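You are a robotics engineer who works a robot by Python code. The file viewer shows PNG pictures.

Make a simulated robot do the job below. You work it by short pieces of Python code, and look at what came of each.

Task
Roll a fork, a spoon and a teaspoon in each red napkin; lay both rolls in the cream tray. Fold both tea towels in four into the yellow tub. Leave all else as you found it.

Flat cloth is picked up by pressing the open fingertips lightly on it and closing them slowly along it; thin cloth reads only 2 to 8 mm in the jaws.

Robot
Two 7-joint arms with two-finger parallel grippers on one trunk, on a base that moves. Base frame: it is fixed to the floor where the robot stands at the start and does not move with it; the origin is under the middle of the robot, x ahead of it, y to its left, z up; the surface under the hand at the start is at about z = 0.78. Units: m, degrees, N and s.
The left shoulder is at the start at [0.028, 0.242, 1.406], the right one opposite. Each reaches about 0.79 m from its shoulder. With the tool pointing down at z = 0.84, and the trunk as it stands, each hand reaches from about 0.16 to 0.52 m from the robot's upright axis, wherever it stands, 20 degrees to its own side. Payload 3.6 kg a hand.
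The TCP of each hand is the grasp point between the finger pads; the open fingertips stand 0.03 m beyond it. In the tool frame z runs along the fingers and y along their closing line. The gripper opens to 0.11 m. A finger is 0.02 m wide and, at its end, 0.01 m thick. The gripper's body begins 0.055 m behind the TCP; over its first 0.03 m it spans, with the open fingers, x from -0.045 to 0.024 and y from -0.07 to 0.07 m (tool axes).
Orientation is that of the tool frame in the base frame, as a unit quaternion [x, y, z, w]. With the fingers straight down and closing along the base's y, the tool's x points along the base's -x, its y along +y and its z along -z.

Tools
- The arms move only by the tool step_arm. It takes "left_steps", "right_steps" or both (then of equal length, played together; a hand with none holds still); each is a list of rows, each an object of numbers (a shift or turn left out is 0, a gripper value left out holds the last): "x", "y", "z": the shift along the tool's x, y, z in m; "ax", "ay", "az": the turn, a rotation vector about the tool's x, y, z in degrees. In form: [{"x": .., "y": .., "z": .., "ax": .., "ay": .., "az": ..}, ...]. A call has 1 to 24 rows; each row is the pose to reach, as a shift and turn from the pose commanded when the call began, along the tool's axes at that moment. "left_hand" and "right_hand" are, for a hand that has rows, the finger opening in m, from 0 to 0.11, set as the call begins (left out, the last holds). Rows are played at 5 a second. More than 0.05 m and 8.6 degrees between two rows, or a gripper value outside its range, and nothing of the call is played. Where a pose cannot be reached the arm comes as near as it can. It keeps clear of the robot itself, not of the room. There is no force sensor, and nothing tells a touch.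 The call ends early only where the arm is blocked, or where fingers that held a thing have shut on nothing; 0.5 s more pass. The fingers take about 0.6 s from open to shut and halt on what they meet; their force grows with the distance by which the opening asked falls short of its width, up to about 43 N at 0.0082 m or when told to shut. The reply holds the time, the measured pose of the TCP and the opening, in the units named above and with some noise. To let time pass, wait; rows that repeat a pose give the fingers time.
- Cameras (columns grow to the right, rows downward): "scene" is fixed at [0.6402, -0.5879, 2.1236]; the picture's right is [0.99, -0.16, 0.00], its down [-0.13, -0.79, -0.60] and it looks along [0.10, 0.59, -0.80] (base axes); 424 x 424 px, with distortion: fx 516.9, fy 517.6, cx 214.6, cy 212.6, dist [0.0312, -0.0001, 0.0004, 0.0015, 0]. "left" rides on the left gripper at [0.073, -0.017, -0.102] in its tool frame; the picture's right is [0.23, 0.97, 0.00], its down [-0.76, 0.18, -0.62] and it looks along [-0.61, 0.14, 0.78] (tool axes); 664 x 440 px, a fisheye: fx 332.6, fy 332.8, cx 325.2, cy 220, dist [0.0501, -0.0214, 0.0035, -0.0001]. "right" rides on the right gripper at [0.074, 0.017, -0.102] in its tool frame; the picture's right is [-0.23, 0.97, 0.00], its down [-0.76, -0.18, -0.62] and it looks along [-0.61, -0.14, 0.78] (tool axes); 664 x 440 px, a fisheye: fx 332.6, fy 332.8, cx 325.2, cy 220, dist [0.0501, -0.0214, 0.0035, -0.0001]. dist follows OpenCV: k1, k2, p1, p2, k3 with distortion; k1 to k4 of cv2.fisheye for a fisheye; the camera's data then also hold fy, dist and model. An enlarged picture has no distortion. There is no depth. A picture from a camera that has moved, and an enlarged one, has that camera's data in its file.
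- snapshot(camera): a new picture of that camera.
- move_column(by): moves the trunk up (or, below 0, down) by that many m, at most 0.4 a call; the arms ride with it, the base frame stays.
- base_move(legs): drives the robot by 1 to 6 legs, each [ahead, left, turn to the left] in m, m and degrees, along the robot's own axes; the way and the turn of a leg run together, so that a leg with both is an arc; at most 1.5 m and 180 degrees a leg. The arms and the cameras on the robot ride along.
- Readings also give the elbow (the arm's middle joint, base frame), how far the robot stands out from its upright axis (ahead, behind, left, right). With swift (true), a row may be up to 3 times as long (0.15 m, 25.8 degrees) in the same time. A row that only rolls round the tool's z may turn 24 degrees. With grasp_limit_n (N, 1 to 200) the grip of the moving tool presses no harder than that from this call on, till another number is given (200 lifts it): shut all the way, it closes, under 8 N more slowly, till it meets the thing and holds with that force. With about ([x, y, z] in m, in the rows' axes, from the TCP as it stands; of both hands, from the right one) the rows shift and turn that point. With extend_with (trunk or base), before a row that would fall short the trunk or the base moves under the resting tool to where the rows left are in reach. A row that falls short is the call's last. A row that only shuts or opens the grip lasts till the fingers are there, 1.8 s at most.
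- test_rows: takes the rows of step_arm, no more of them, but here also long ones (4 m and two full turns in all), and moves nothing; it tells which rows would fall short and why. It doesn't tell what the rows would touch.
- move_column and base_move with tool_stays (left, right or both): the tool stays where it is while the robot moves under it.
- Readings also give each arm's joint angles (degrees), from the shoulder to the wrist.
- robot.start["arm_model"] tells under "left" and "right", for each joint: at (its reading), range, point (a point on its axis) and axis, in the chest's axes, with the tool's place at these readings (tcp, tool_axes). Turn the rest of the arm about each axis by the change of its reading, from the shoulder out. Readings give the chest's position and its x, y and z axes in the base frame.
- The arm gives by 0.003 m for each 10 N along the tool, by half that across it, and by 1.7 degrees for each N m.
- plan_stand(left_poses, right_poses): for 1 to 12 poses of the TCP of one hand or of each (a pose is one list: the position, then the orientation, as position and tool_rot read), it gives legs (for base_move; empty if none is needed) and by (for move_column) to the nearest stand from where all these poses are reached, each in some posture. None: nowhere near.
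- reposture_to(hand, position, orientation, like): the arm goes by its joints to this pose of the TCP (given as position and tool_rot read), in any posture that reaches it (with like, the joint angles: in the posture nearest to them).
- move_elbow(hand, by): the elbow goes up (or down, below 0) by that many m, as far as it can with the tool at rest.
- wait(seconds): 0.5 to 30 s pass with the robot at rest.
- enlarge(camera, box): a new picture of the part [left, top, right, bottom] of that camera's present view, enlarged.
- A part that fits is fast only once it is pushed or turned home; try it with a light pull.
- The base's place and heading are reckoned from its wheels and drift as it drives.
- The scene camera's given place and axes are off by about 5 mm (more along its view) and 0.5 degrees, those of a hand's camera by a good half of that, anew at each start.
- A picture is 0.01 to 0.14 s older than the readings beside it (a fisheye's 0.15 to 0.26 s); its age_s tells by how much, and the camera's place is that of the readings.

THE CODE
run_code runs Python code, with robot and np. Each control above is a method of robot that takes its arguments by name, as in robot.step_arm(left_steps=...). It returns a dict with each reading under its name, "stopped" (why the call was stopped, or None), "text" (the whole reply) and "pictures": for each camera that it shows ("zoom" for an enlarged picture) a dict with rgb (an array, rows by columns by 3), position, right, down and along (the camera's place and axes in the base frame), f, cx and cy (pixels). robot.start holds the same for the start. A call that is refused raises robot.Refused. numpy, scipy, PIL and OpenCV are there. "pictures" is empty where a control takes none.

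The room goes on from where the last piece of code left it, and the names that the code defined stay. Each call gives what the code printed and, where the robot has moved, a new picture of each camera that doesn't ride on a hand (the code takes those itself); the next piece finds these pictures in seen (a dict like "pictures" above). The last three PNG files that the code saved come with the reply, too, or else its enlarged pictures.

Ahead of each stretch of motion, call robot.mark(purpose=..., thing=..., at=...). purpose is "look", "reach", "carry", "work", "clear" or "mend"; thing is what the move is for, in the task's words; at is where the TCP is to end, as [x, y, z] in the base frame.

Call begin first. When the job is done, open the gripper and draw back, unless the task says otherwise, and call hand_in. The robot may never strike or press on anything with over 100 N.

Request:
begin()

```text
The code runs in /workdir/runs/start0.
time: 0.0
left_position: [0.4124, 0.1642, 0.9755]
left_tool_rot: [0.0, 1.0, 0.001, -0.002]
left_finger_gap: 0.11
left_joint angles: [15.5, -4.6, -9.3, 91.6, 48.5, -135.7, 60.3]
left_elbow: [0.1319, 0.2119, 1.1122]
right_position: [0.3985, -0.1139, 0.9387]
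right_tool_rot: [0.003, 1.0, 0.001, 0.001]
right_finger_gap: 0.11
right_joint angles: [45.1, 24.5, -76.2, 85.8, 77.9, -95.7, 88.9]
right_elbow: [0.238, -0.345, 1.198]
trunk travel left (down, up): [-0.52, 0.243]
robot x, y, heading: [0.0013, 0.0012, -0.2]
stands out: [0.47, 0.28, 0.3, 0.41]
chest position: [0.0083, 0.0, 1.4065]
chest axes: [[0.9998, 0.0, -0.0223], [0.0, 1.0, 0.0], [0.0223, 0.0, 0.9998]]
at 0 s; pictures: scene
```

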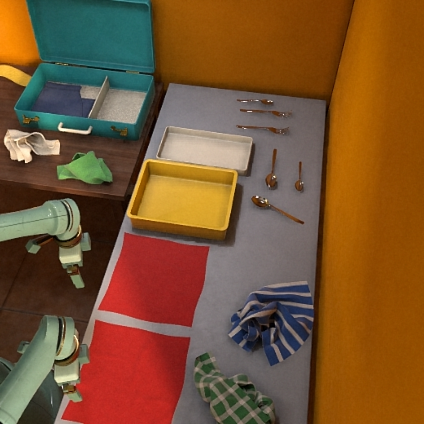

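```python
import json
print({k:v for k,v in robot.start.items() if k not in('pictures','text')})
for k,p in robot.start['pictures'].items():
    print(k,{a:b for a,b in p.items() if a!='rgb'})
from PIL import Image
def save(p,name): Image.fromarray(p['rgb']).save(name)
L=robot.snapshot(camera='left'); R=robot.snapshot(camera='right')
print(L['text'])
save(L['pictures']['left'],'l.png'); save(R['pictures']['right'],'r.png')
print({a:b for a,b in L['pictures']['left'].items() if a!='rgb'})
z=robot.enlarge(camera='scene',box=[200,80,340,240])
print(z['pictures'].keys()); print({a:b for a,b in z['pictures']['zoom'].items() if a!='rgb'}, z['pictures']['zoom']['rgb'].shape)
save(z['pictures']['zoom'],'z.png')
```

```text
{'stopped': None, 'time': 0.0, 'left_position': [0.4124, 0.1642, 0.9755], 'left_tool_rot': [0.0, 1.0, 0.001, -0.002], 'left_finger_gap': 0.11, 'left_joint angles': [15.5, -4.6, -9.3, 91.6, 48.5, -135.7, 60.3], 'left_elbow': [0.1319, 0.2119, 1.1122], 'right_position': [0.3985, -0.1139, 0.9387], 'right_tool_rot': [0.003, 1.0, 0.001, 0.001], 'right_finger_gap': 0.11, 'right_joint angles': [45.1, 24.5, -76.2, 85.8, 77.9, -95.7, 88.9], 'right_elbow': [0.238, -0.345, 1.198], 'trunk travel left (down, up)': [-0.52, 0.243], 'robot x, y, heading': [0.0013, 0.0012, -0.2], 'stands out': [0.47, 0.28, 0.3, 0.41], 'chest position': [0.0083, 0.0, 1.4065], 'chest axes': [[0.9998, 0.0, -0.0223], [0.0, 1.0, 0.0], [0.0223, 0.0, 0.9998]], 'arm_model': {'left': {'at': [15.53, -4.6, -9.3, 91.57, 48.53, -135.67, 60.32], 'range': [[-66.0, 170.0], [-23.0, 147.0], [-147.0, 147.0], [2.0, 144.0], [-164.0, 164.0], [-164.0, 164.0], [-172.0, 172.0]], 'point': [[0.0195, 0.1737, 0.0002], [0.0195, 0.2418, 0.0002], [0.0445, 0.2342, -0.0896], [0.1305, 0.212, -0.2913], [0.2256, 0.1949, -0.2911],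 [0.4096, 0.1638, -0.2317], [0.4106, 0.1639, -0.2867]], 'axis': [[0.0, -1.0, 0.0], [0.9634, 0.0, 0.2681], [-0.2673, 0.0803, 0.9603], [-0.177, -0.9837, 0.033], [-0.9396, 0.1589, -0.3033], [-0.7616, -0.4296, 0.4851], [-0.0186, -0.0023, 0.9998]], 'slides': [False, False, False, False, False, False, False], 'tcp': [0.4131, 0.1642, -0.4217], 'tool_axes': [[-0.9998, 0.0004, -0.0186], [0.0004, 1.0, 0.0023], [0.0186, 0.0023, -0.9998]]}, 'right': {'at': [45.06, 24.49, -76.17, 85.77, 77.89, -95.67, 88.92], 'range': [[-66.0, 170.0], [-23.0, 147.0], [-147.0, 147.0], [2.0, 144.0], [-164.0, 164.0], [-164.0, 164.0], [-172.0, 172.0]], 'point': [[0.0195, -0.1736, 0.0003], [0.0195, -0.2417, 0.0003], [0.0798, -0.2805, -0.0599], [0.2338, -0.3453, -0.2036], [0.2976, -0.2808, -0.2369], [0.3956, -0.1142, -0.2687], [0.3969, -0.1141, -0.3237]], 'axis': [[0.0, -1.0, 0.0], [-0.7061, 0.0, -0.7081], [0.6444, -0.4146, -0.6425], [0.6154, -0.2175, 0.7576], [0.5002, 0.8506, -0.1621], [0.8777, -0.0193, -0.4788], [0.0246, 0.0021, -0.9997]], 'slides': [False, False, False, False, False, False, False], 'tcp': [0.4003, -0.1138, -0.4586], 'tool_axes': [[-0.9997, 0.0047, -0.0246], [0.0047, 1.0, 0.0022], [0.0246, 0.0021, -0.9997]]}}}
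scene {'position': array([ 0.6402, -0.5879,  2.1236]), 'right': array([ 0.9869, -0.1612,  0.    ]), 'down': array([-0.1292, -0.7907, -0.5984]), 'along': array([ 0.0965,  0.5905, -0.8012]), 'f': 516.9, 'cx': 214.6, 'cy': 212.6, 'fy': 517.6, 'dist': array([ 0.0312, -0.0001,  0.0004,  0.0015,  0.    ]), 'model': 'radial', 'age_s': 0.102}
right {'position': array([ 0.3241, -0.0965,  1.0411]), 'right': array([0.2317, 0.9728, 0.0033]), 'down': array([ 0.7602, -0.1832,  0.6234]), 'along': array([ 0.607 , -0.1419, -0.7819]), 'f': 332.6, 'cx': 325.2, 'cy': 220.0, 'fy': 332.8, 'dist': array([ 0.0501, -0.0214,  0.0035, -0.0001]), 'model': 'fisheye', 'age_s': 0.197}
left {'position': array([0.3388, 0.1456, 1.0784]), 'right': array([-0.2268,  0.9739,  0.0045]), 'down': array([0.7648, 0.1752, 0.62  ]), 'along': array([ 0.6031,  0.1441, -0.7846]), 'f': 332.6, 'cx': 325.2, 'cy': 220.0, 'fy': 332.8, 'dist': array([ 0.0501, -0.0214,  0.0035, -0.0001]), 'model': 'fisheye', 'age_s': 0.251}
taken
{'position': array([0.3388, 0.1456, 1.0784]), 'right': array([-0.2268,  0.9739,  0.0045]), 'down': array([0.7648, 0.1752, 0.62  ]), 'along': array([ 0.6031,  0.1441, -0.7846]), 'f': 332.6, 'cx': 325.2, 'cy': 220.0, 'fy': 332.8, 'dist': array([ 0.0501, -0.0214,  0.0035, -0.0001]), 'model': 'fisheye', 'age_s': 0.251}
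dict_keys(['zoom'])
{'position': array([ 0.6402, -0.5879,  2.1236]), 'right': array([ 0.9869, -0.1612,  0.    ]), 'down': array([-0.1292, -0.7907, -0.5984]), 'along': array([ 0.0965,  0.5905, -0.8012]), 'f': 1373.6, 'cx': 65.2, 'cy': 351.1, 'age_s': 0.102} (424, 424, 3)
at 0 s; pictures: l.png, r.png, z.png
```

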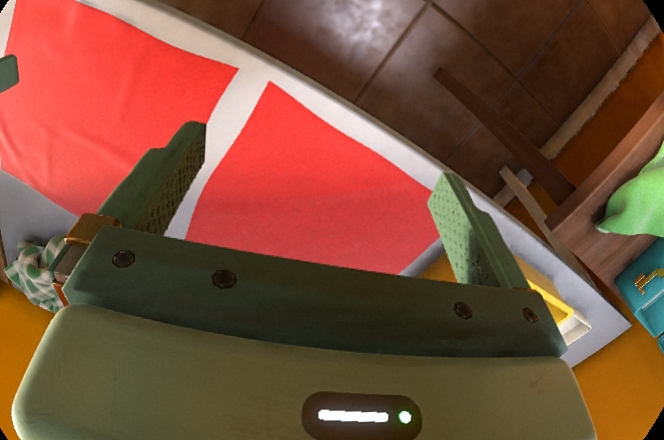

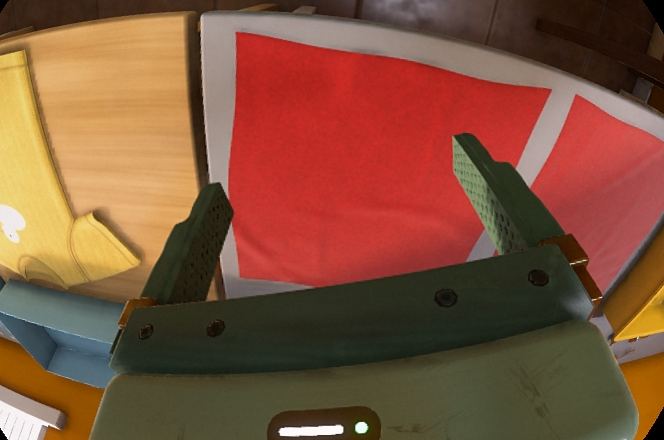

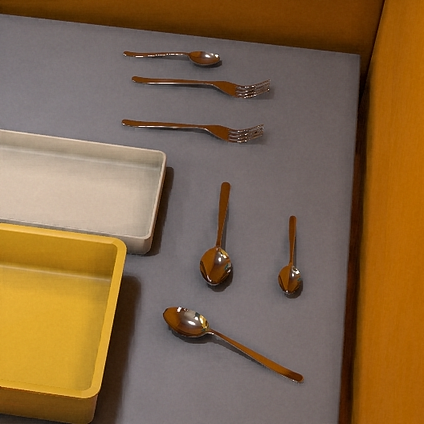

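```python
import cv2
from scipy.spatial.transform import Rotation as Rot
def proj(p,P):
    P=np.asarray(P,float); sh=P.shape[:-1]; P=P.reshape(-1,3)-p['position']
    X=P@p['right'];Y=P@p['down'];Z=P@p['along']
    Zc=np.maximum(Z,1e-6)
    x=X/Zc;y=Y/Zc
    m=p.get('model'); fy=p.get('fy',p['f'])
    if m=='fisheye':
        r=np.hypot(X,Y); th=np.arctan2(r,Z); k=p['dist']
        td=th*(1+k[0]*th**2+k[1]*th**4+k[2]*th**6+k[3]*th**8)
        x=X/np.maximum(r,1e-9)*td;y=Y/np.maximum(r,1e-9)*td
    elif m=='radial':
        k1,k2,p1,p2,k3=p['dist']; r2=x*x+y*y; s=1+k1*r2+k2*r2**2+k3*r2**3
        x,y=x*s+2*p1*x*y+p2*(r2+2*x*x), y*s+p1*(r2+2*y*y)+2*p2*x*y
    return np.stack([x*p['f']+p['cx'],y*fy+p['cy']],-1).reshape(sh+(2,))
def ray(p,uv):
    uv=np.asarray(uv,float).reshape(-1,1,2); m=p.get('model'); fy=p.get('fy',p['f'])
    K=np.array([[p['f'],0,p['cx']],[0,fy,p['cy']],[0,0,1]])
    if m=='fisheye':
        xd=(uv[:,0,0]-p['cx'])/p['f']; yd=(uv[:,0,1]-p['cy'])/fy; td=np.hypot(xd,yd); th=td.copy(); k=p['dist']
        for _ in range(20):
            f=th*(1+k[0]*th**2+k[1]*th**4+k[2]*th**6+k[3]*th**8)-td
            df=1+3*k[0]*th**2+5*k[1]*th**4+7*k[2]*th**6+9*k[3]*th**8
            th-=f/df
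        s=np.sin(th)/np.maximum(td,1e-9); d=np.stack([xd*s,yd*s,np.cos(th)],1)
    else:
        n=cv2.undistortPoints(uv,K,p['dist'] if m=='radial' else None)[:,0]
        d=np.c_[n,np.ones(len(n))]
    D=d[:,:1]*p['right']+d[:,1:2]*p['down']+d[:,2:]*p['along']
    return D/np.linalg.norm(D,axis=1,keepdims=True)
def bp(p,uv,z=0.78):
    D=ray(p,uv); t=(z-p['position'][2])/D[:,2]
    P=p['position']+D*t[:,None]
    return P[0] if np.ndim(uv)==1 else P
def tri(obs):
    A=np.zeros((3,3));b=np.zeros(3)
    for p,uv in obs:
        d=ray(p,uv)[0];M=np.eye(3)-np.outer(d,d);A+=M;b+=M@p['position']
    X=np.linalg.solve(A,b)
    return X,[float(np.linalg.norm(np.cross(X-p['position'],ray(p,uv)[0]))) for p,uv in obs]
def top(p,xr,yr,z=0.78,res=0.001,grid=0.05,name=None):
    # picture: up = +x, left = +y
    xs=np.arange(xr[1],xr[0],-res); ys=np.arange(yr[1],yr[0],-res)
    X,Y=np.meshgrid(xs,ys,indexing='ij'); P=np.stack([X,Y,np.full_like(X,z)],-1)
    uv=proj(p,P).astype(np.float32)
    im=cv2.remap(p['rgb'],uv[...,0],uv[...,1],cv2.INTER_CUBIC)
    if grid:
        im=im.copy(); ov=im.copy()
        for x in np.arange(np.ceil(xr[0]/grid)*grid,xr[1],grid):
            r=int(round((xr[1]-x)/res)); cv2.line(ov,(0,r),(im.shape[1],r),(255,255,255),1)
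        for y in np.arange(np.ceil(yr[0]/grid)*grid,yr[1],grid):
            c=int(round((yr[1]-y)/res)); cv2.line(ov,(c,0),(c,im.shape[0]),(255,255,255),1)
        im=cv2.addWeighted(im,0.75,ov,0.25,0)
        for x in np.arange(np.ceil(xr[0]/grid)*grid,xr[1],grid):
            r=int(round((xr[1]-x)/res)); cv2.putText(im,'%.2f'%x,(0,r+4),cv2.FONT_HERSHEY_SIMPLEX,0.38,(0,255,255),1)
        for y in np.arange(np.ceil(yr[0]/grid)*grid,yr[1],grid):
            c=int(round((yr[1]-y)/res)); cv2.putText(im,'%.2f'%y,(c-16,10),cv2.FONT_HERSHEY_SIMPLEX,0.38,(0,255,255),1)
    if name: Image.fromarray(im).save(name)
    return im
S0=robot.start['pictures']['scene']; L0=L['pictures']['left']; R0=R['pictures']['right']
top(S0,(0.2,1.2),(-0.45,1.25),res=0.0015,grid=0.1,name='t.png')
z=robot.enlarge(camera='scene',box=[180,264,340,424]); Z1=z['pictures']['zoom']; save(Z1,'z.png')
z=robot.enlarge(camera='scene',box=[40,220,244,424]); Z2=z['pictures']['zoom']; save(Z2,'z2.png')
```

```text
at 0 s; pictures: t.png, z.png, z2.png
```

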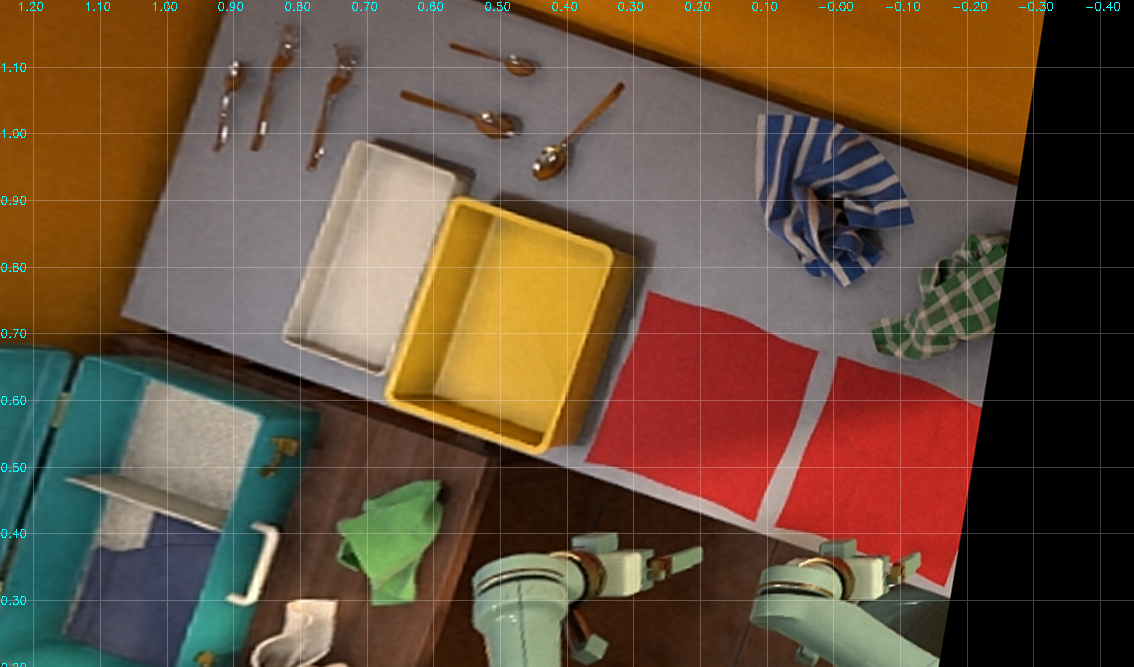

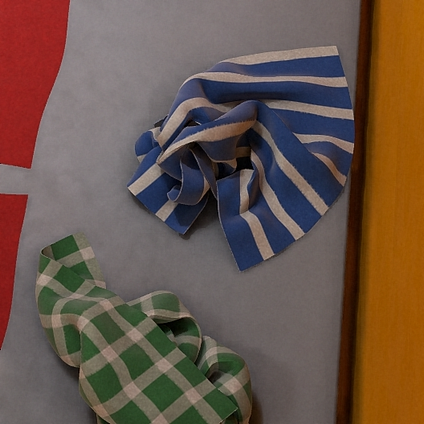

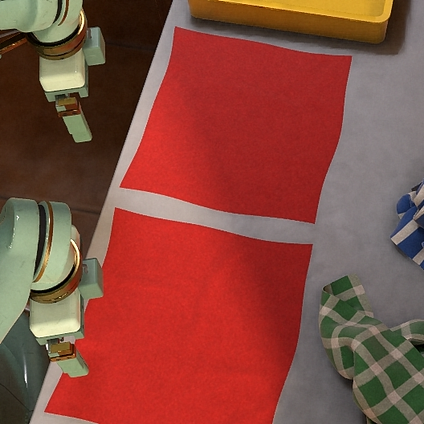

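```python
def redcorners(p):
    pass
# napkin A (right one) corners, napkin B (left one)
print('A near-left',tri([(Z2,(115,207)),(R0,(551,89)),(L0,(238,68))]))
print('B near-right',tri([(Z2,(120,187)),(R0,(576,95)),(L0,(270,81))]))
print('A near-right',tri([(Z2,(44,412)),(R0,(236,32))]))
print('hands only',tri([(R0,(551,89)),(L0,(238,68))]),tri([(R0,(576,95)),(L0,(270,81))]))
for n,uv in dict(Bnl=(175,27),Bfl=(352,56),Bfr=(315,223),Bnr=(120,187),Anl=(115,207),Afl=(313,244),Anr=(44,412)).items(): print(n,bp(Z2,uv).round(3))
print(bp(R0,(236,32)),bp(R0,(240,277)),bp(R0,(203,14)))
a=top(R0,(0.0,1.2),(-0.9,0.6),res=0.0015,grid=0.1,name='t.png')
b=top(L0,(-0.3,1.2),(-0.3,1.2),z=0.0,res=0.002,grid=0.1,name='t2.png')
b=top(S0,(-0.5,1.2),(-0.3,1.6),z=0.0,res=0.002,grid=0.1,name='t3.png')
```

```text
A near-left (array([0.41784116, 0.08354319, 0.78860803]), [0.00468272756755105, 0.00783258299034417, 0.004336182200960468])
B near-right (array([0.42525788, 0.11296149, 0.78833748]), [0.004747320650716233, 0.00833581254163835, 0.004934372669978089])
A near-right (array([ 0.32904084, -0.16756605,  0.78984083]), [0.006650375699800046, 0.006650375699800094])
hands only (array([0.42206181, 0.08479049, 0.78235329]), [0.005282995455532388, 0.0052829954555323995]) (array([0.4297254 , 0.11512875, 0.78206019]), [0.005862163977174655, 0.005862163977174603])
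Bnl [0.509 0.371 0.78 ]
Bfl [0.765 0.276 0.78 ]
Bfr [0.675 0.022 0.78 ]
Bnr [0.419 0.117 0.78 ]
Anl [0.412 0.088 0.78 ]
Afl [ 0.669 -0.007  0.78 ]
Anr [ 0.321 -0.167  0.78 ]
[ 0.3354183 -0.1672137  0.78     ] [ 0.58784409 -0.26344255  0.78      ] [ 0.31341842 -0.18719021  0.78      ]
at 0 s; pictures: t.png, t2.png, t3.png
```

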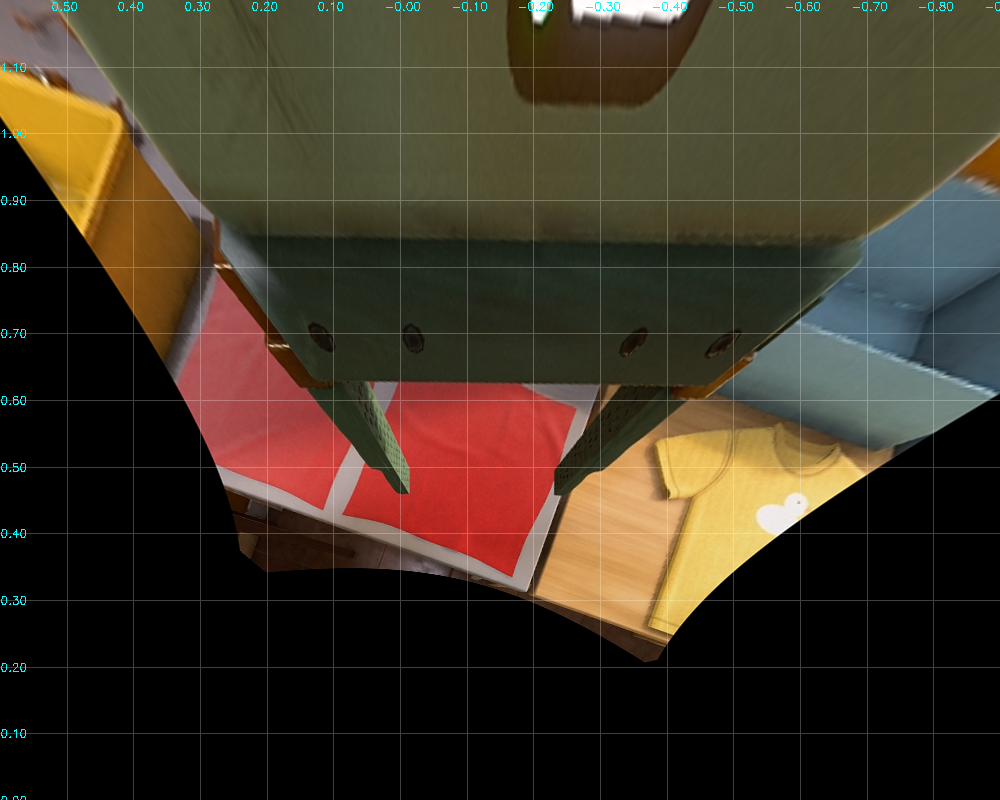

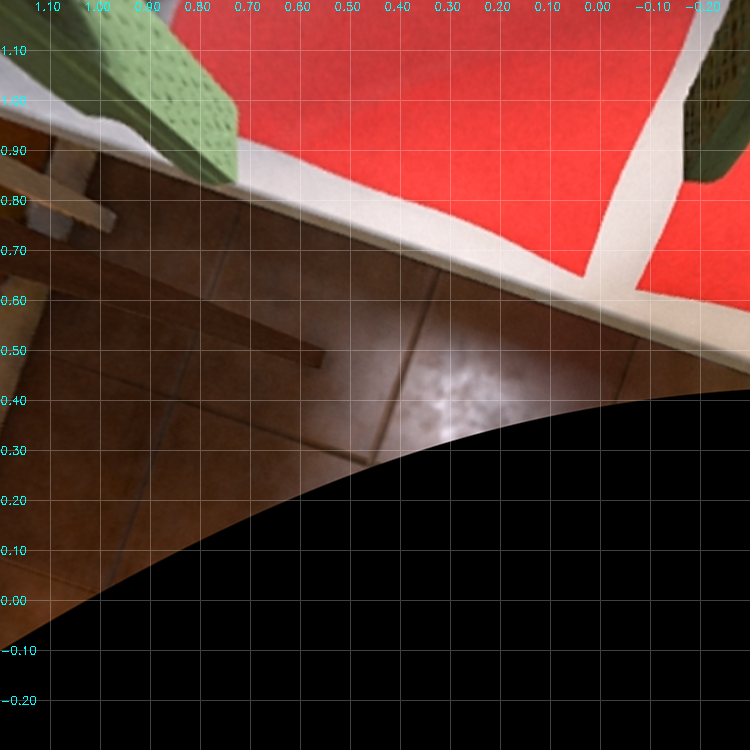

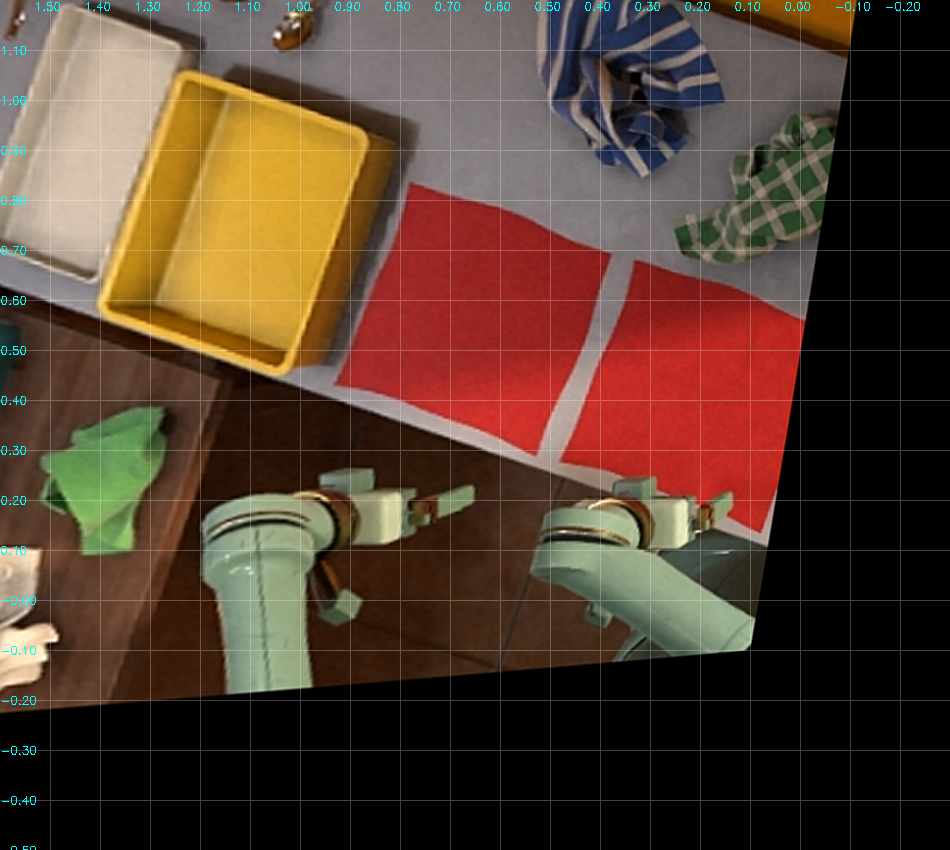

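```python
e=bp(S0,[(166,84),(140,172),(119,245),(60,411)],0.782)
print(e)
e1=bp(S0,(166,84),0.782); e2=bp(R0,(203,14),0.782)
print(np.degrees(np.arctan2(e1[0]-e2[0],e1[1]-e2[1])))
TH=np.radians(-18.8)
RT=Rot.from_euler('z',TH).as_matrix()
def W(u,v=None,z=None):
    a=np.array([u,v,z],float) if v is not None else np.array(u,float)
    return a@RT.T
def T(P): return np.asarray(P,float)@RT
def ttop(p,ur,vr,z=0.782,res=0.001,grid=0.05,name=None):
    q=dict(p)
    for k in('position','right','down','along'): q[k]=T(p[k])
    return top(q,ur,vr,z,res,grid,name)
ttop(S0,(0.0,1.1),(-0.2,1.4),res=0.00125,grid=0.1,name='t.png')
def qdown(yaw): # yaw in base frame deg
    return (Rot.from_euler('z',yaw,degrees=True)*Rot.from_quat([0,1,0,0])).as_quat()
for n,P in dict(tsp1=(1.02,0.915),f1=(1.03,0.85),f2=(1.02,0.76),sp1=(1.035,0.57),tsp2=(1.12,0.53),sp2=(1.02,0.37)).items():
    for yaw in (-19,71):
        try:
            r=robot.plan_stand(left_poses=[[P[0],P[1],0.815,*qdown(yaw)]])
            print(n,yaw,r['text'])
        except Exception as ex: print(n,ex)
```

```text
[[ 0.71380616  1.0599833   0.782     ]
 [ 0.57654185  0.61407453  0.782     ]
 [ 0.48976203  0.3253312   0.782     ]
 [ 0.31915601 -0.14792624  0.782     ]]
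17.804389781532343
tsp1 -19 legs: None
by: None
tsp1 71 legs: None
by: None
f1 -19 legs: None
by: None
f1 71 legs: None
by: None
f2 -19 legs: None
by: None
f2 71 legs: None
by: None
sp1 -19 legs: [[0.375, 0.3, 0.0], [0.0, 0.0, -60.0]]
by: -0.2
sp1 71 legs: [[0.375, 0.3, 0.0], [0.0, 0.0, -60.0]]
by: -0.2
tsp2 -19 legs: [[0.375, 0.3, 0.0], [0.0, 0.0, -60.0]]
by: -0.2
tsp2 71 legs: [[0.375, 0.3, 0.0], [0.0, 0.0, -60.0]]
by: -0.2
sp2 -19 legs: [[0.3, 0.225, 0.0], [0.0, 0.0, -60.0]]
by: -0.3
sp2 71 legs: [[0.3, 0.225, 0.0], [0.0, 0.0, -60.0]]
by: -0.3
at 0 s; pictures: scene, t.png
```

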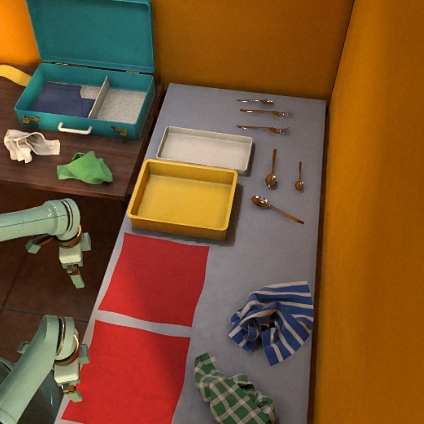

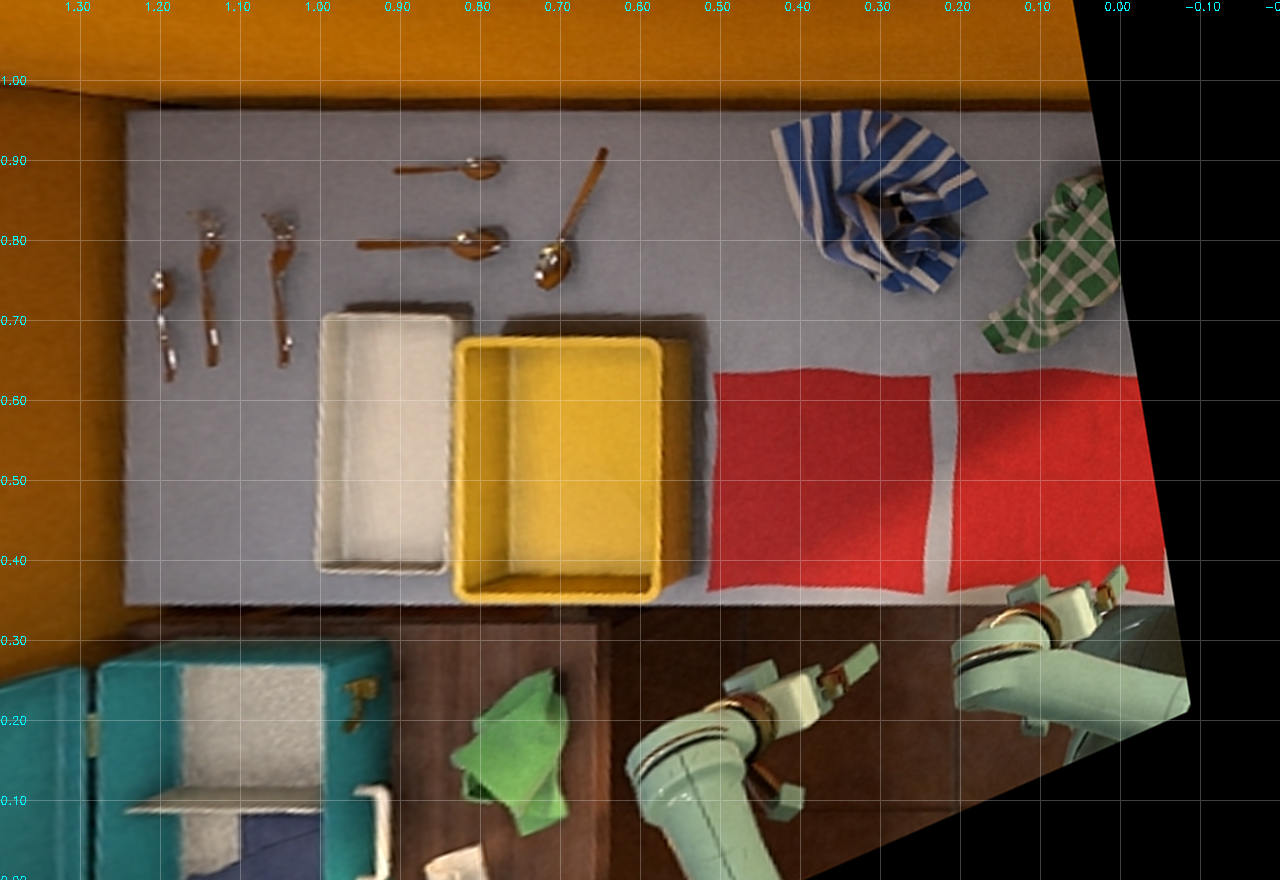

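```python
for P in [(-1.0,0.0),(-1.3,0),(-1.6,0),(-0.5,-1.2),(0,1.3),(1.2,0),(1.4,0),(0.8,-1.0),(-1.0,1.0)]:
    r=robot.plan_stand(left_poses=[[P[0],P[1],0.9,*qdown(0)]]); print(P,r['legs'],r['by'])
def qt(yaw,tilt): # tool leaning: fingers point forward (toward yaw) by tilt
    return (Rot.from_euler('z',yaw,degrees=True)*Rot.from_euler('y',-tilt,degrees=True)*Rot.from_quat([0,1,0,0]))
print(qt(0,30).as_matrix())
for n,P in dict(tsp1=(1.02,0.915),f1=(1.03,0.85),f2=(1.02,0.76)).items():
    for tilt in (20,40,55):
        for h in ('left','right'):
            r=robot.plan_stand(**{h+'_poses':[[P[0],P[1],0.815,*qt(35,tilt).as_quat()]]}); print(n,tilt,h,r['legs'],r['by'])
z=robot.enlarge(camera='scene',box=[0,224,200,424]); save(z['pictures']['zoom'],'z.png')
z=robot.enlarge(camera='left',box=[400,0,664,300]); save(z['pictures']['zoom'],'z2.png')
z=robot.enlarge(camera='right',box=[150,0,664,150]); save(z['pictures']['zoom'],'z3.png')
```

```text
(-1.0, 0.0) [[-0.675, -0.15, 0.0]] 0.0
(-1.3, 0) [[-0.825, -0.225, 0.0], [0.0, 0.0, 30.0]] -0.1
(-1.6, 0) None None
(-0.5, -1.2) [[-0.375, -1.125, 0.0]] 0.0
(0, 1.3) [[0.0, 0.6, 0.0]] -0.2
(1.2, 0) None None
(1.4, 0) None None
(0.8, -1.0) None None
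(-1.0, 1.0) [[-0.525, 0.6, 0.0], [0.0, 0.0, 30.0]] -0.1
[[-0.8660254  0.         0.5      ]
 [ 0.         1.         0.       ]
 [-0.5        0.        -0.8660254]]
tsp1 20 left None None
tsp1 20 right None None
tsp1 40 left [[0.225, 0.375, 0.0], [0.0, 0.0, -15.0]] -0.4
tsp1 40 right [[0.3, 0.3, 0.0], [0.0, 0.0, 90.0]] -0.4
tsp1 55 left [[0.225, 0.375, 0.0], [0.0, 0.0, -15.0]] -0.4
tsp1 55 right [[0.3, 0.3, 0.0], [0.0, 0.0, 90.0]] -0.4
f1 20 left None None
f1 20 right [[0.3, 0.3, 0.0], [0.0, 0.0, 90.0]] -0.4
f1 40 left [[0.225, 0.375, 0.0], [0.0, 0.0, -30.0]] -0.4
f1 40 right [[0.3, 0.3, 0.0], [0.0, 0.0, 90.0]] -0.4
f1 55 left [[0.225, 0.375, 0.0], [0.0, 0.0, -30.0]] -0.4
f1 55 right [[0.3, 0.3, 0.0], [0.0, 0.0, 90.0]] -0.4
f2 20 left [[0.375, 0.3, 0.0], [0.0, 0.0, -30.0]] -0.2
f2 20 right [[0.3, 0.3, 0.0], [0.0, 0.0, 90.0]] -0.4
f2 40 left [[0.375, 0.3, 0.0], [0.0, 0.0, -30.0]] -0.2
f2 40 right [[0.3, 0.3, 0.0], [0.0, 0.0, 90.0]] -0.4
f2 55 left [[0.225, 0.375, 0.0], [0.0, 0.0, -15.0]] -0.4
f2 55 right [[0.225, 0.3, 0.0], [0.0, 0.0, 60.0]] -0.5
at 0 s; pictures: scene, z.png, z2.png, z3.png
```

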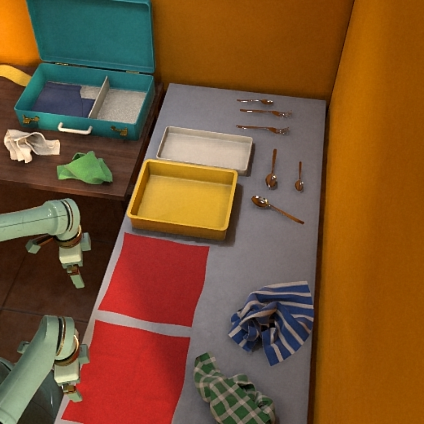

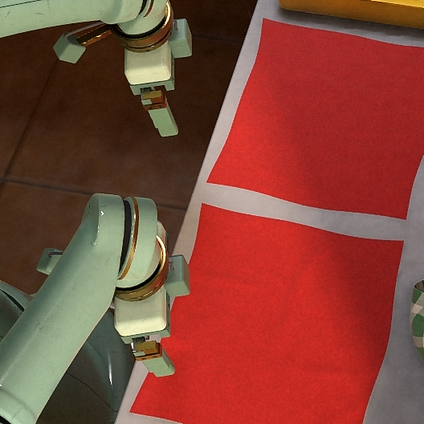

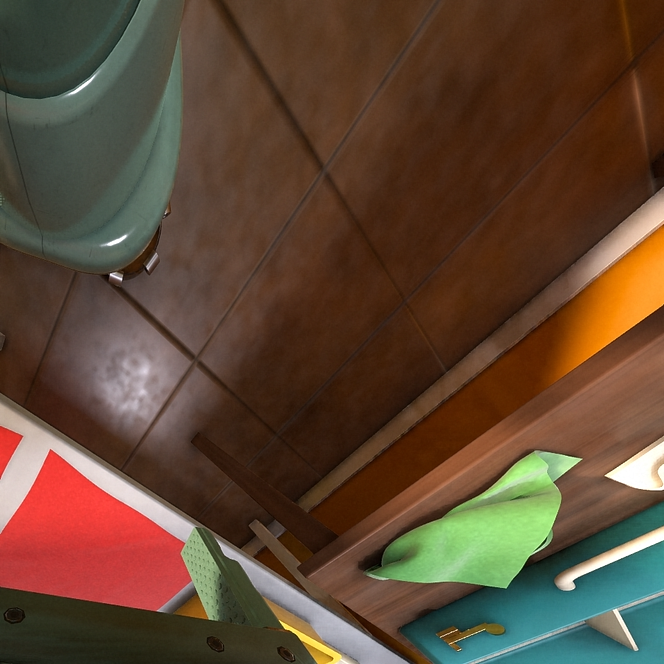

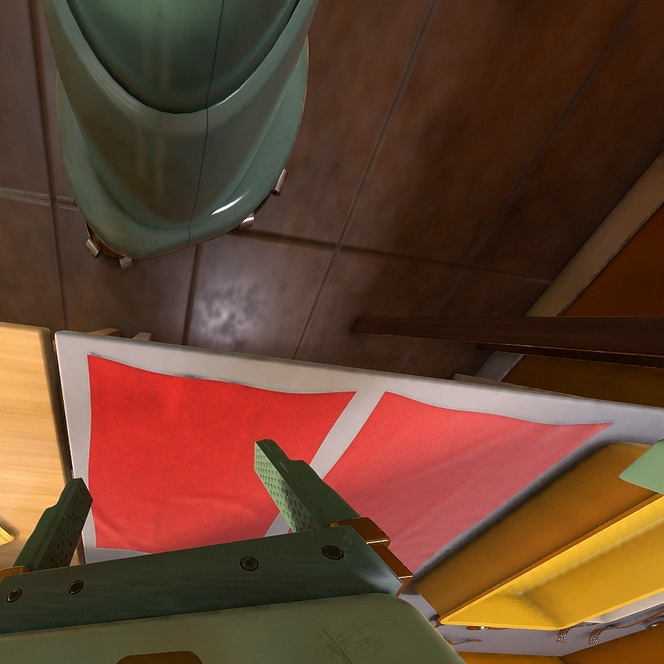

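```python
AM=robot.start['arm_model']
state=dict(robot.start)
def cur(h): return np.array(state[h+'_position']),Rot.from_quat(state[h+'_tool_rot'])
def row(p0,r0,p,r):
    d=r0.inv().apply(np.array(p)-p0); a=(r0.inv()*r).as_rotvec(degrees=True)
    return dict(x=float(d[0]),y=float(d[1]),z=float(d[2]),ax=float(a[0]),ay=float(a[1]),az=float(a[2]))
p0,r0=cur('left')
for x in (0.55,0.6,0.65,0.7,0.75,0.8,0.85,0.9):
    r=robot.test_rows(left_steps=[row(p0,r0,(x,0.24,0.815),qt(0,0))]); print(x,r['text'].replace('\n',' | '))
print(r.keys())
```

```text
0.55 left hand would fall short: row 1 (row 1: the arm is stretched; short by 0.061 m and 0.0 degrees; the last pose is in reach with the trunk moved by -0.15 m; with extend_with the robot looks for a place from which the rows are in reach)
0.6 left hand would fall short: row 1 (row 1: the arm is stretched; short by 0.101 m and 0.0 degrees; the last pose is in reach with the trunk moved by -0.25 m; with extend_with the robot looks for a place from which the rows are in reach)
0.65 left hand would fall short: row 1 (row 1: the arm is stretched; short by 0.143 m and 0.0 degrees; the last pose is in reach with the trunk moved by -0.3 m; with extend_with the robot looks for a place from which the rows are in reach)
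0.7 left hand would fall short: row 1 (row 1: the arm is stretched; short by 0.186 m and 0.0 degrees; the last pose is in reach with the trunk moved by -0.4 m; with extend_with the robot looks for a place from which the rows are in reach)
0.75 left hand would fall short: row 1 (row 1: the arm is stretched; short by 0.23 m and 0.0 degrees; the last pose is in reach with the trunk moved by -0.4 m; with extend_with the robot looks for a place from which the rows are in reach)
0.8 left hand would fall short: row 1 (row 1: the arm is stretched; short by 0.275 m and 0.0 degrees; no clear posture reaches the last pose from here; it does with the base 0.2 m ahead and 0.0 to the left and the trunk moved by -0.3; with extend_with the robot looks for a place from which the rows are in reach)
0.85 left hand would fall short: row 1 (row 1: the arm is stretched; short by 0.32 m and 0.0 degrees; no clear posture reaches the last pose from here; it does with the base 0.2 m ahead and 0.0 to the left and the trunk moved by -0.3; with extend_with the robot looks for a place from which the rows are in reach)
0.9 left hand would fall short: row 1 (row 1: the arm is stretched; short by 0.367 m and 0.0 degrees; no clear posture reaches the last pose from here; it does with the base 0.3 m ahead and 0.0 to the left and the trunk moved by -0.3; with extend_with the robot looks for a place from which the rows are in reach)
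dict_keys(['stopped', 'text', 'left hand would fall short', 'pictures'])
at 0 s; pictures: scene
```

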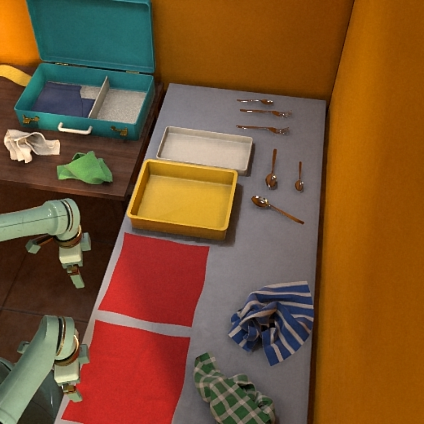

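```python
import re
from scipy.optimize import least_squares
def fk(h,q,full=False):
    m=AM[h]; Rm=np.eye(3); t=np.zeros(3); pts=[]
    for i in range(7):
        a=np.array(m['axis'][i]);a/=np.linalg.norm(a); p=np.array(m['point'][i])
        pts.append(Rm@p+t)
        th=np.radians(q[i]-m['at'][i]); K=np.array([[0,-a[2],a[1]],[a[2],0,-a[0]],[-a[1],a[0],0]])
        Ri=np.eye(3)+np.sin(th)*K+(1-np.cos(th))*K@K
        t=t+Rm@(p-Ri@p); Rm=Rm@Ri
    P=Rm@np.array(m['tcp'])+t; A=Rm@np.array(m['tool_axes']).T
    return (P,A,np.array(pts)) if full else (P,A)
for h in('left','right'):
    P,A,pts=fk(h,AM[h]['at'],True); print(h,np.linalg.norm(pts[3]-pts[1]),np.linalg.norm(pts[5]-pts[3]),np.linalg.norm(P-pts[5]))
    for e in (2,10,20,30,45):
        q=np.array(AM[h]['at']);q[3]=e; P,A,pts=fk(h,q,True); print(e,np.linalg.norm(pts[5]-pts[1]).round(3),end='; ')
last=None
for x in np.arange(0.46,0.82,0.01):
    r=robot.test_rows(left_steps=[row(p0,r0,(x,0.24,0.815),qt(0,0))]); m=re.search(r'in reach with the trunk moved by (\S+)',r['text'])
    s=m.group(1) if m else r['text'][:60]
    if s!=last: print(round(x,2),s)
    last=s
```

```text
left 0.3133389378931383 0.2894342930614823 0.19003265508854
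2 0.601; 10 0.603; 20 0.601; 30 0.595; 45 0.577; right 0.31342089911172166 0.28952454127413796 0.1899585744313744
2 0.601; 10 0.603; 20 0.601; 30 0.595; 45 0.577; 0.46 every row is in reach
0.49 -0.1
0.52 -0.15
0.56 -0.2
0.6 -0.25
0.63 -0.3
0.66 -0.35
0.69 -0.4
0.71 -0.45
0.73 -0.5
0.75 -0.4
0.76 -0.45
0.78 -0.5
0.79 left hand would fall short: row 1 (row 1: the arm is stretch
at 0 s; pictures: scene
```

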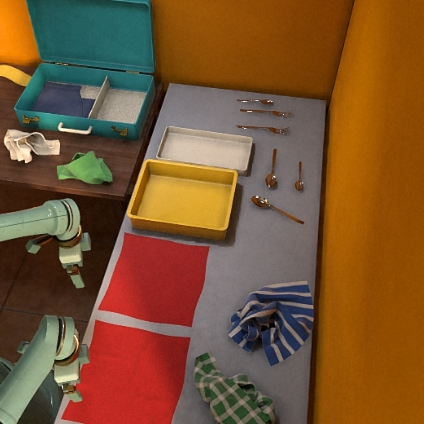

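```python
zr=robot.enlarge(camera='right',box=[100,0,560,60])['pictures']['zoom']; save(zr,'z.png')
zl=robot.enlarge(camera='left',box=[400,0,664,300])['pictures']['zoom']
a=ttop(zr,(-0.3,0.8),(-0.4,1.0),z=0.0,res=0.002,grid=0.1)
b=ttop(zl,(-0.3,0.8),(-0.4,1.0),z=0.0,res=0.002,grid=0.1)
Image.fromarray(np.hstack([a,b])).save('t.png')
zs=robot.enlarge(camera='scene',box=[90,100,270,280])['pictures']['zoom']; save(zs,'z2.png')
```

```text
at 0 s; pictures: z.png, t.png, z2.png
```

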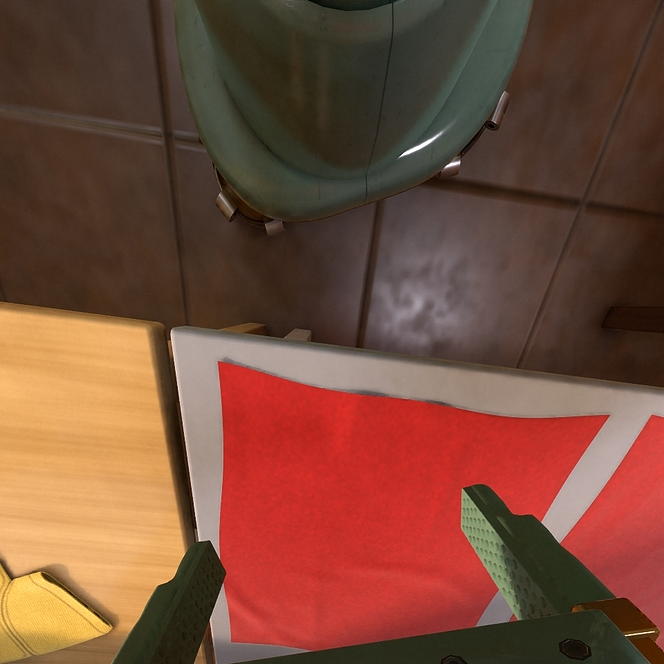

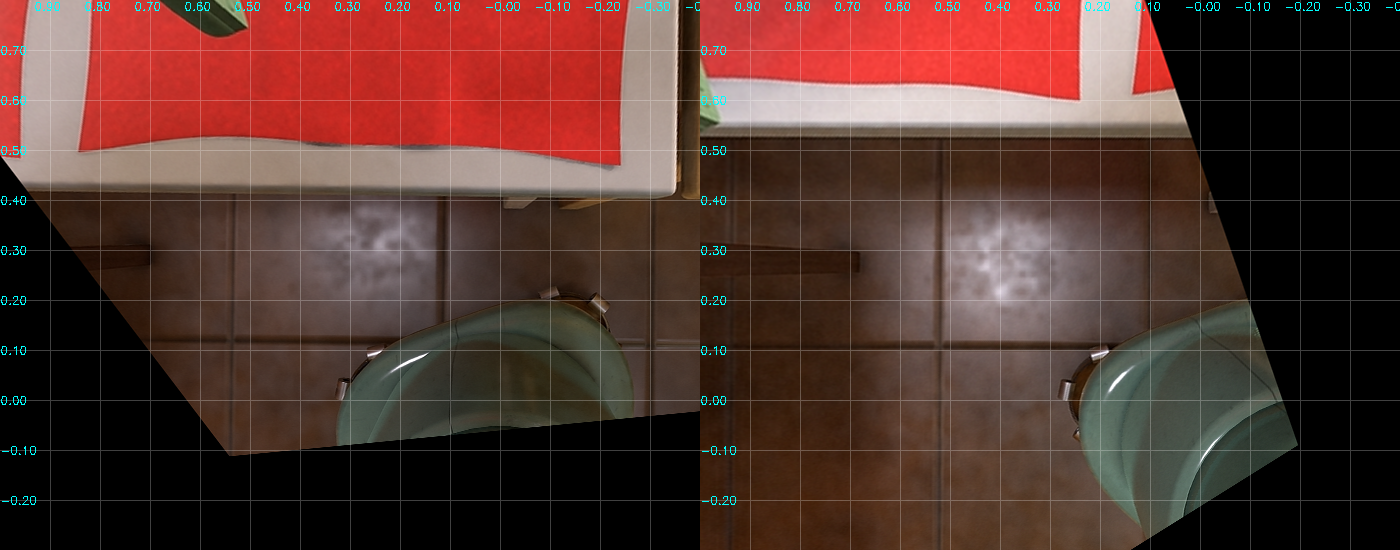

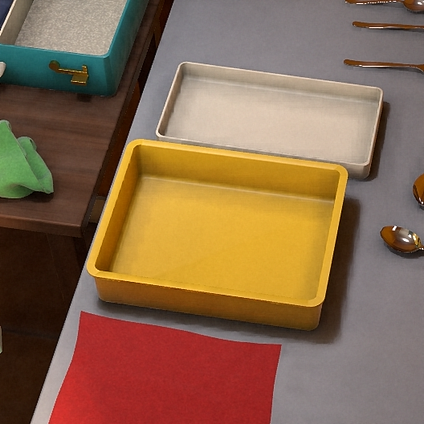

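```python
res=set()
for z in (0.815,1.0,1.2):
  for u in (0.85,0.92,1.0,1.06):
    for v in (0.2,0.45,0.7,0.9):
        P=W(u,v,z)
        P2=W(u,v-0.4,z)
        r=robot.plan_stand(left_poses=[[*P,*qt(-18.8,0).as_quat()]])
        if r['legs'] is None: print(z,u,v,None); continue
        lg=r['legs']; xy=T([lg[0][0],lg[0][1],0]) if lg else [0,0]; hd=sum(l[2] for l in lg)+18.8
        print(z,u,v,'stand',np.round(xy[:2],3),'hd',round(hd),'by',r['by'])
```

```text
0.815 0.85 0.2 stand [0.118 0.119] hd -41 by -0.4
0.815 0.85 0.45 stand [0.236 0.239] hd -11 by -0.3
0.815 0.85 0.7 stand [0.258 0.405] hd -41 by -0.2
0.815 0.85 0.9 stand [0.258 0.405] hd -41 by -0.2
0.815 0.92 0.2 stand [0.236 0.239] hd -41 by -0.3
0.815 0.92 0.45 stand [0.236 0.239] hd -41 by -0.3
0.815 0.92 0.7 stand [0.258 0.405] hd -41 by -0.2
0.815 0.92 0.9 None
0.815 1.0 0.2 stand [0.236 0.239] hd -71 by -0.3
0.815 1.0 0.45 stand [0.236 0.239] hd -41 by -0.3
0.815 1.0 0.7 None
0.815 1.0 0.9 None
0.815 1.06 0.2 stand [0.236 0.239] hd -71 by -0.3
0.815 1.06 0.45 None
0.815 1.06 0.7 None
0.815 1.06 0.9 None
1.0 0.85 0.2 stand [0.165 0.215] hd -41 by -0.3
1.0 0.85 0.45 stand [0.236 0.239] hd -11 by -0.3
1.0 0.85 0.7 stand [0.258 0.405] hd -11 by -0.2
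1.0 0.85 0.9 stand [0.258 0.405] hd -41 by -0.2
1.0 0.92 0.2 stand [0.236 0.239] hd -41 by -0.3
1.0 0.92 0.45 stand [0.236 0.239] hd -41 by -0.2
1.0 0.92 0.7 stand [0.258 0.405] hd -41 by -0.2
1.0 0.92 0.9 None
1.0 1.0 0.2 stand [0.236 0.239] hd -71 by -0.3
1.0 1.0 0.45 stand [0.258 0.405] hd -71 by -0.2
1.0 1.0 0.7 stand [0.258 0.405] hd -41 by -0.2
1.0 1.0 0.9 None
1.0 1.06 0.2 None
1.0 1.06 0.45 stand [0.258 0.405] hd -71 by -0.2
1.0 1.06 0.7 None
1.0 1.06 0.9 None
1.2 0.85 0.2 stand [0.236 0.239] hd -41 by -0.2
1.2 0.85 0.45 stand [0.211 0.31 ] hd -41 by 0.0
1.2 0.85 0.7 stand [0.258 0.405] hd -41 by -0.2
1.2 0.85 0.9 stand [0.258 0.405] hd -41 by -0.2
1.2 0.92 0.2 stand [0.236 0.239] hd -71 by -0.2
1.2 0.92 0.45 stand [0.211 0.31 ] hd -71 by 0.0
1.2 0.92 0.7 stand [0.258 0.405] hd -41 by -0.2
1.2 0.92 0.9 None
1.2 1.0 0.2 stand [0.236 0.239] hd -71 by -0.2
1.2 1.0 0.45 stand [0.258 0.405] hd -71 by -0.2
1.2 1.0 0.7 None
1.2 1.0 0.9 None
1.2 1.06 0.2 None
1.2 1.06 0.45 None
1.2 1.06 0.7 None
1.2 1.06 0.9 None
at 0 s; pictures: scene
```

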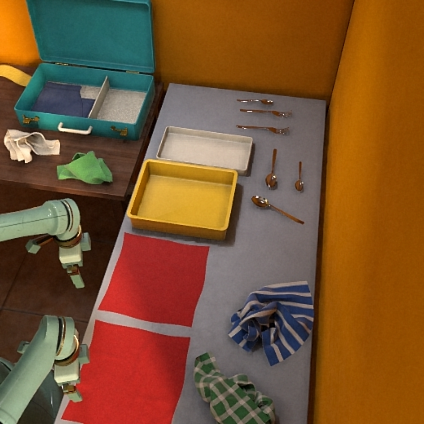

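```python
CMD={}
def upd(r,sync=False):
    for k,v in r.items():
        if k not in('pictures','text'): state[k]=v
    if sync:
        for h in('left','right'): CMD[h]=cur(h)
    return r
def show():
    s=state; xy=s['robot x, y, heading']
    print('t',s['time'],'stopped',s['stopped'],'base uv',T([xy[0],xy[1],0])[:2].round(3),'hd',round(xy[2]+18.8,1),'chest',T(s['chest position']).round(3))
    for h in('left','right'):
        p,r=cur(h); c=CMD.get(h,(p,r))
        print(h,'uvz',T(p).round(4),'err',((T(p)-T(c[0]))*1000).round(1),round((r*c[1].inv()).magnitude()*57.3,1),'gap',s[h+'_finger_gap'],'elb',T(s[h+'_elbow']).round(3),'q',s[h+'_joint angles'])
robot.mark(purpose='reach',thing='cutlery',at=[0.4124,0.1642,0.9755])
r=upd(robot.move_column(by=-0.3,tool_stays='both'),True); print(r['text']); show()
zr=robot.enlarge(camera='right',box=[0,0,664,200])['pictures']['zoom']; save(zr,'z.png')
```

```text
time: 1.0
left_position: [0.412, 0.1644, 0.9759]
left_tool_rot: [0.0, 1.0, 0.001, -0.002]
left_finger_gap: 0.11
left_joint angles: [15.7, -6.9, -7.2, 94.4, 49.7, -141.3, 61.8]
left_elbow: [0.1339, 0.2011, 1.098]
left hand out of reach, approached as far as the arm can: row 1
right_position: [0.3985, -0.1136, 0.9386]
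right_tool_rot: [0.003, 1.0, 0.001, 0.001]
right_finger_gap: 0.11
right_joint angles: [46.3, 25.5, -75.9, 88.7, 80.0, -98.3, 91.3]
right_elbow: [0.2418, -0.35, 1.1869]
trunk travel left (down, up): [-0.502, 0.261]
robot x, y, heading: [0.0013, 0.0012, -0.2]
stands out: [0.47, 0.28, 0.3, 0.42]
chest position: [0.0097, 0.0003, 1.3914]
chest axes: [[0.9997, 0.0, -0.0264], [0.0, 1.0, -0.0002], [0.0264, 0.0002, 0.9997]]
t 1.0 stopped None base uv [0.001 0.002] hd 18.6 chest [0.009 0.003 1.391]
left uvz [0.337  0.2884 0.9759] err [0. 0. 0.] 0.0 gap 0.11 elb [0.062 0.234 1.098] q [15.7, -6.9, -7.2, 94.4, 49.7, -141.3, 61.8]
right uvz [0.4138 0.0209 0.9386] err [0. 0. 0.] 0.0 gap 0.11 elb [ 0.342 -0.253  1.187] q [46.3, 25.5, -75.9, 88.7, 80.0, -98.3, 91.3]
at 1 s; pictures: scene, z.png
```

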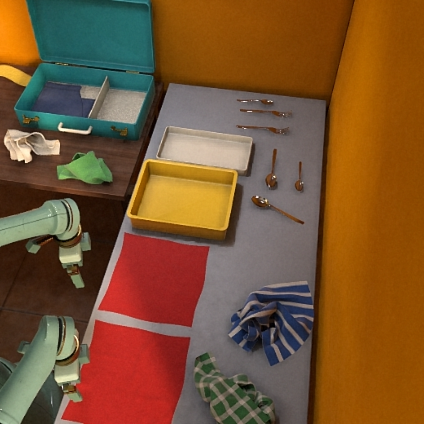

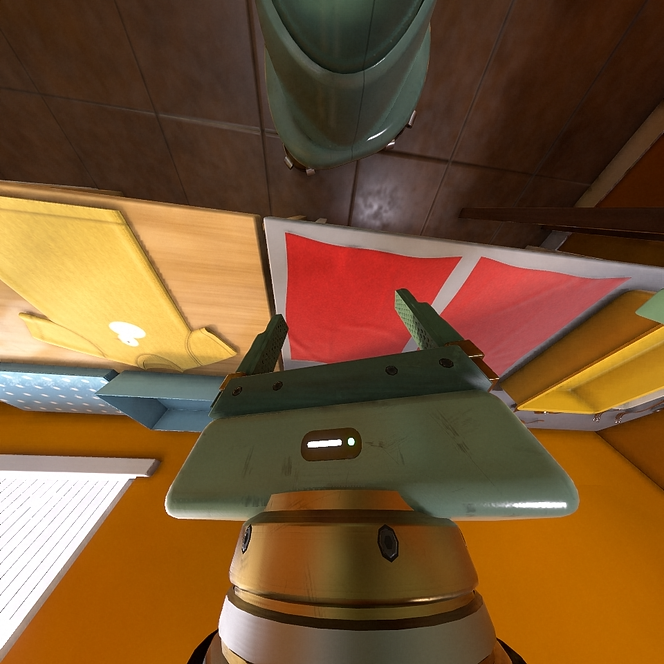

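```python
r=upd(robot.move_elbow(hand='left',by=0.18),True); show()
r=upd(robot.move_elbow(hand='right',by=0.07),True); show()
r=upd(robot.move_column(by=-0.285,tool_stays='both'),True); print(r['text']); show()
zr=robot.enlarge(camera='right',box=[0,0,664,100])['pictures']['zoom']; save(zr,'z.png')
zl=robot.enlarge(camera='left',box=[0,0,664,100])['pictures']['zoom']; save(zl,'z2.png')
```

```text
t 3.3 stopped None base uv [0.001 0.002] hd 18.6 chest [0.01  0.003 1.388]
left uvz [0.3374 0.2883 0.9747] err [0. 0. 0.] 0.0 gap 0.11 elb [0.136 0.464 1.275] q [68.0, 34.7, -99.2, 94.8, 91.5, -83.1, 89.3]
right uvz [0.4142 0.0208 0.9388] err [0. 0. 0.] 0.0 gap 0.11 elb [ 0.342 -0.254  1.186] q [46.6, 25.7, -75.9, 89.3, 80.4, -98.9, 91.8]
t 4.5 stopped None base uv [0.001 0.002] hd 18.6 chest [0.01  0.003 1.389]
left uvz [0.3377 0.2883 0.9756] err [0. 0. 0.] 0.0 gap 0.11 elb [0.136 0.464 1.275] q [67.9, 34.7, -99.0, 94.6, 91.7, -83.2, 89.1]
right uvz [0.4138 0.0204 0.9384] err [0. 0. 0.] 0.0 gap 0.11 elb [ 0.389 -0.239  1.255] q [65.9, 25.8, -103.6, 89.4, 87.1, -78.3, 94.1]
time: 9.3
left_position: [0.412, 0.1644, 0.9761]
left_tool_rot: [-0.002, 1.0, 0.002, 0.0]
left_finger_gap: 0.11
left_joint angles: [116.7, 45.3, -91.6, 125.8, 138.3, -111.0, 116.7]
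left_elbow: [0.336, 0.443, 1.156]
right_position: [0.3983, -0.1141, 0.9398]
right_tool_rot: [0.002, 1.0, 0.002, -0.001]
right_finger_gap: 0.11
right_joint angles: [114.2, 36.1, -95.7, 126.3, 129.8, -102.9, 121.8]
right_elbow: [0.3668, -0.4019, 1.1489]
trunk travel left (down, up): [-0.217, 0.546]
robot x, y, heading: [0.0013, 0.0012, -0.2]
stands out: [0.47, 0.28, 0.5, 0.46]
chest position: [0.0831, -0.0001, 1.1055]
chest axes: [[0.9732, 0.0, -0.2301], [0.0, 1.0, 0.0], [0.2301, 0.0, 0.9732]]
t 9.3 stopped None base uv [0.001 0.002] hd 18.6 chest [0.079 0.027 1.105]
left uvz [0.337  0.2884 0.9761] err [0. 0. 0.] 0.0 gap 0.11 elb [0.175 0.528 1.156] q [116.7, 45.3, -91.6, 125.8, 138.3, -111.0, 116.7]
right uvz [0.4138 0.0203 0.9398] err [0. 0. 0.] 0.0 gap 0.11 elb [ 0.477 -0.262  1.149] q [114.2, 36.1, -95.7, 126.3, 129.8, -102.9, 121.8]
at 9 s; pictures: scene, z.png, z2.png
```

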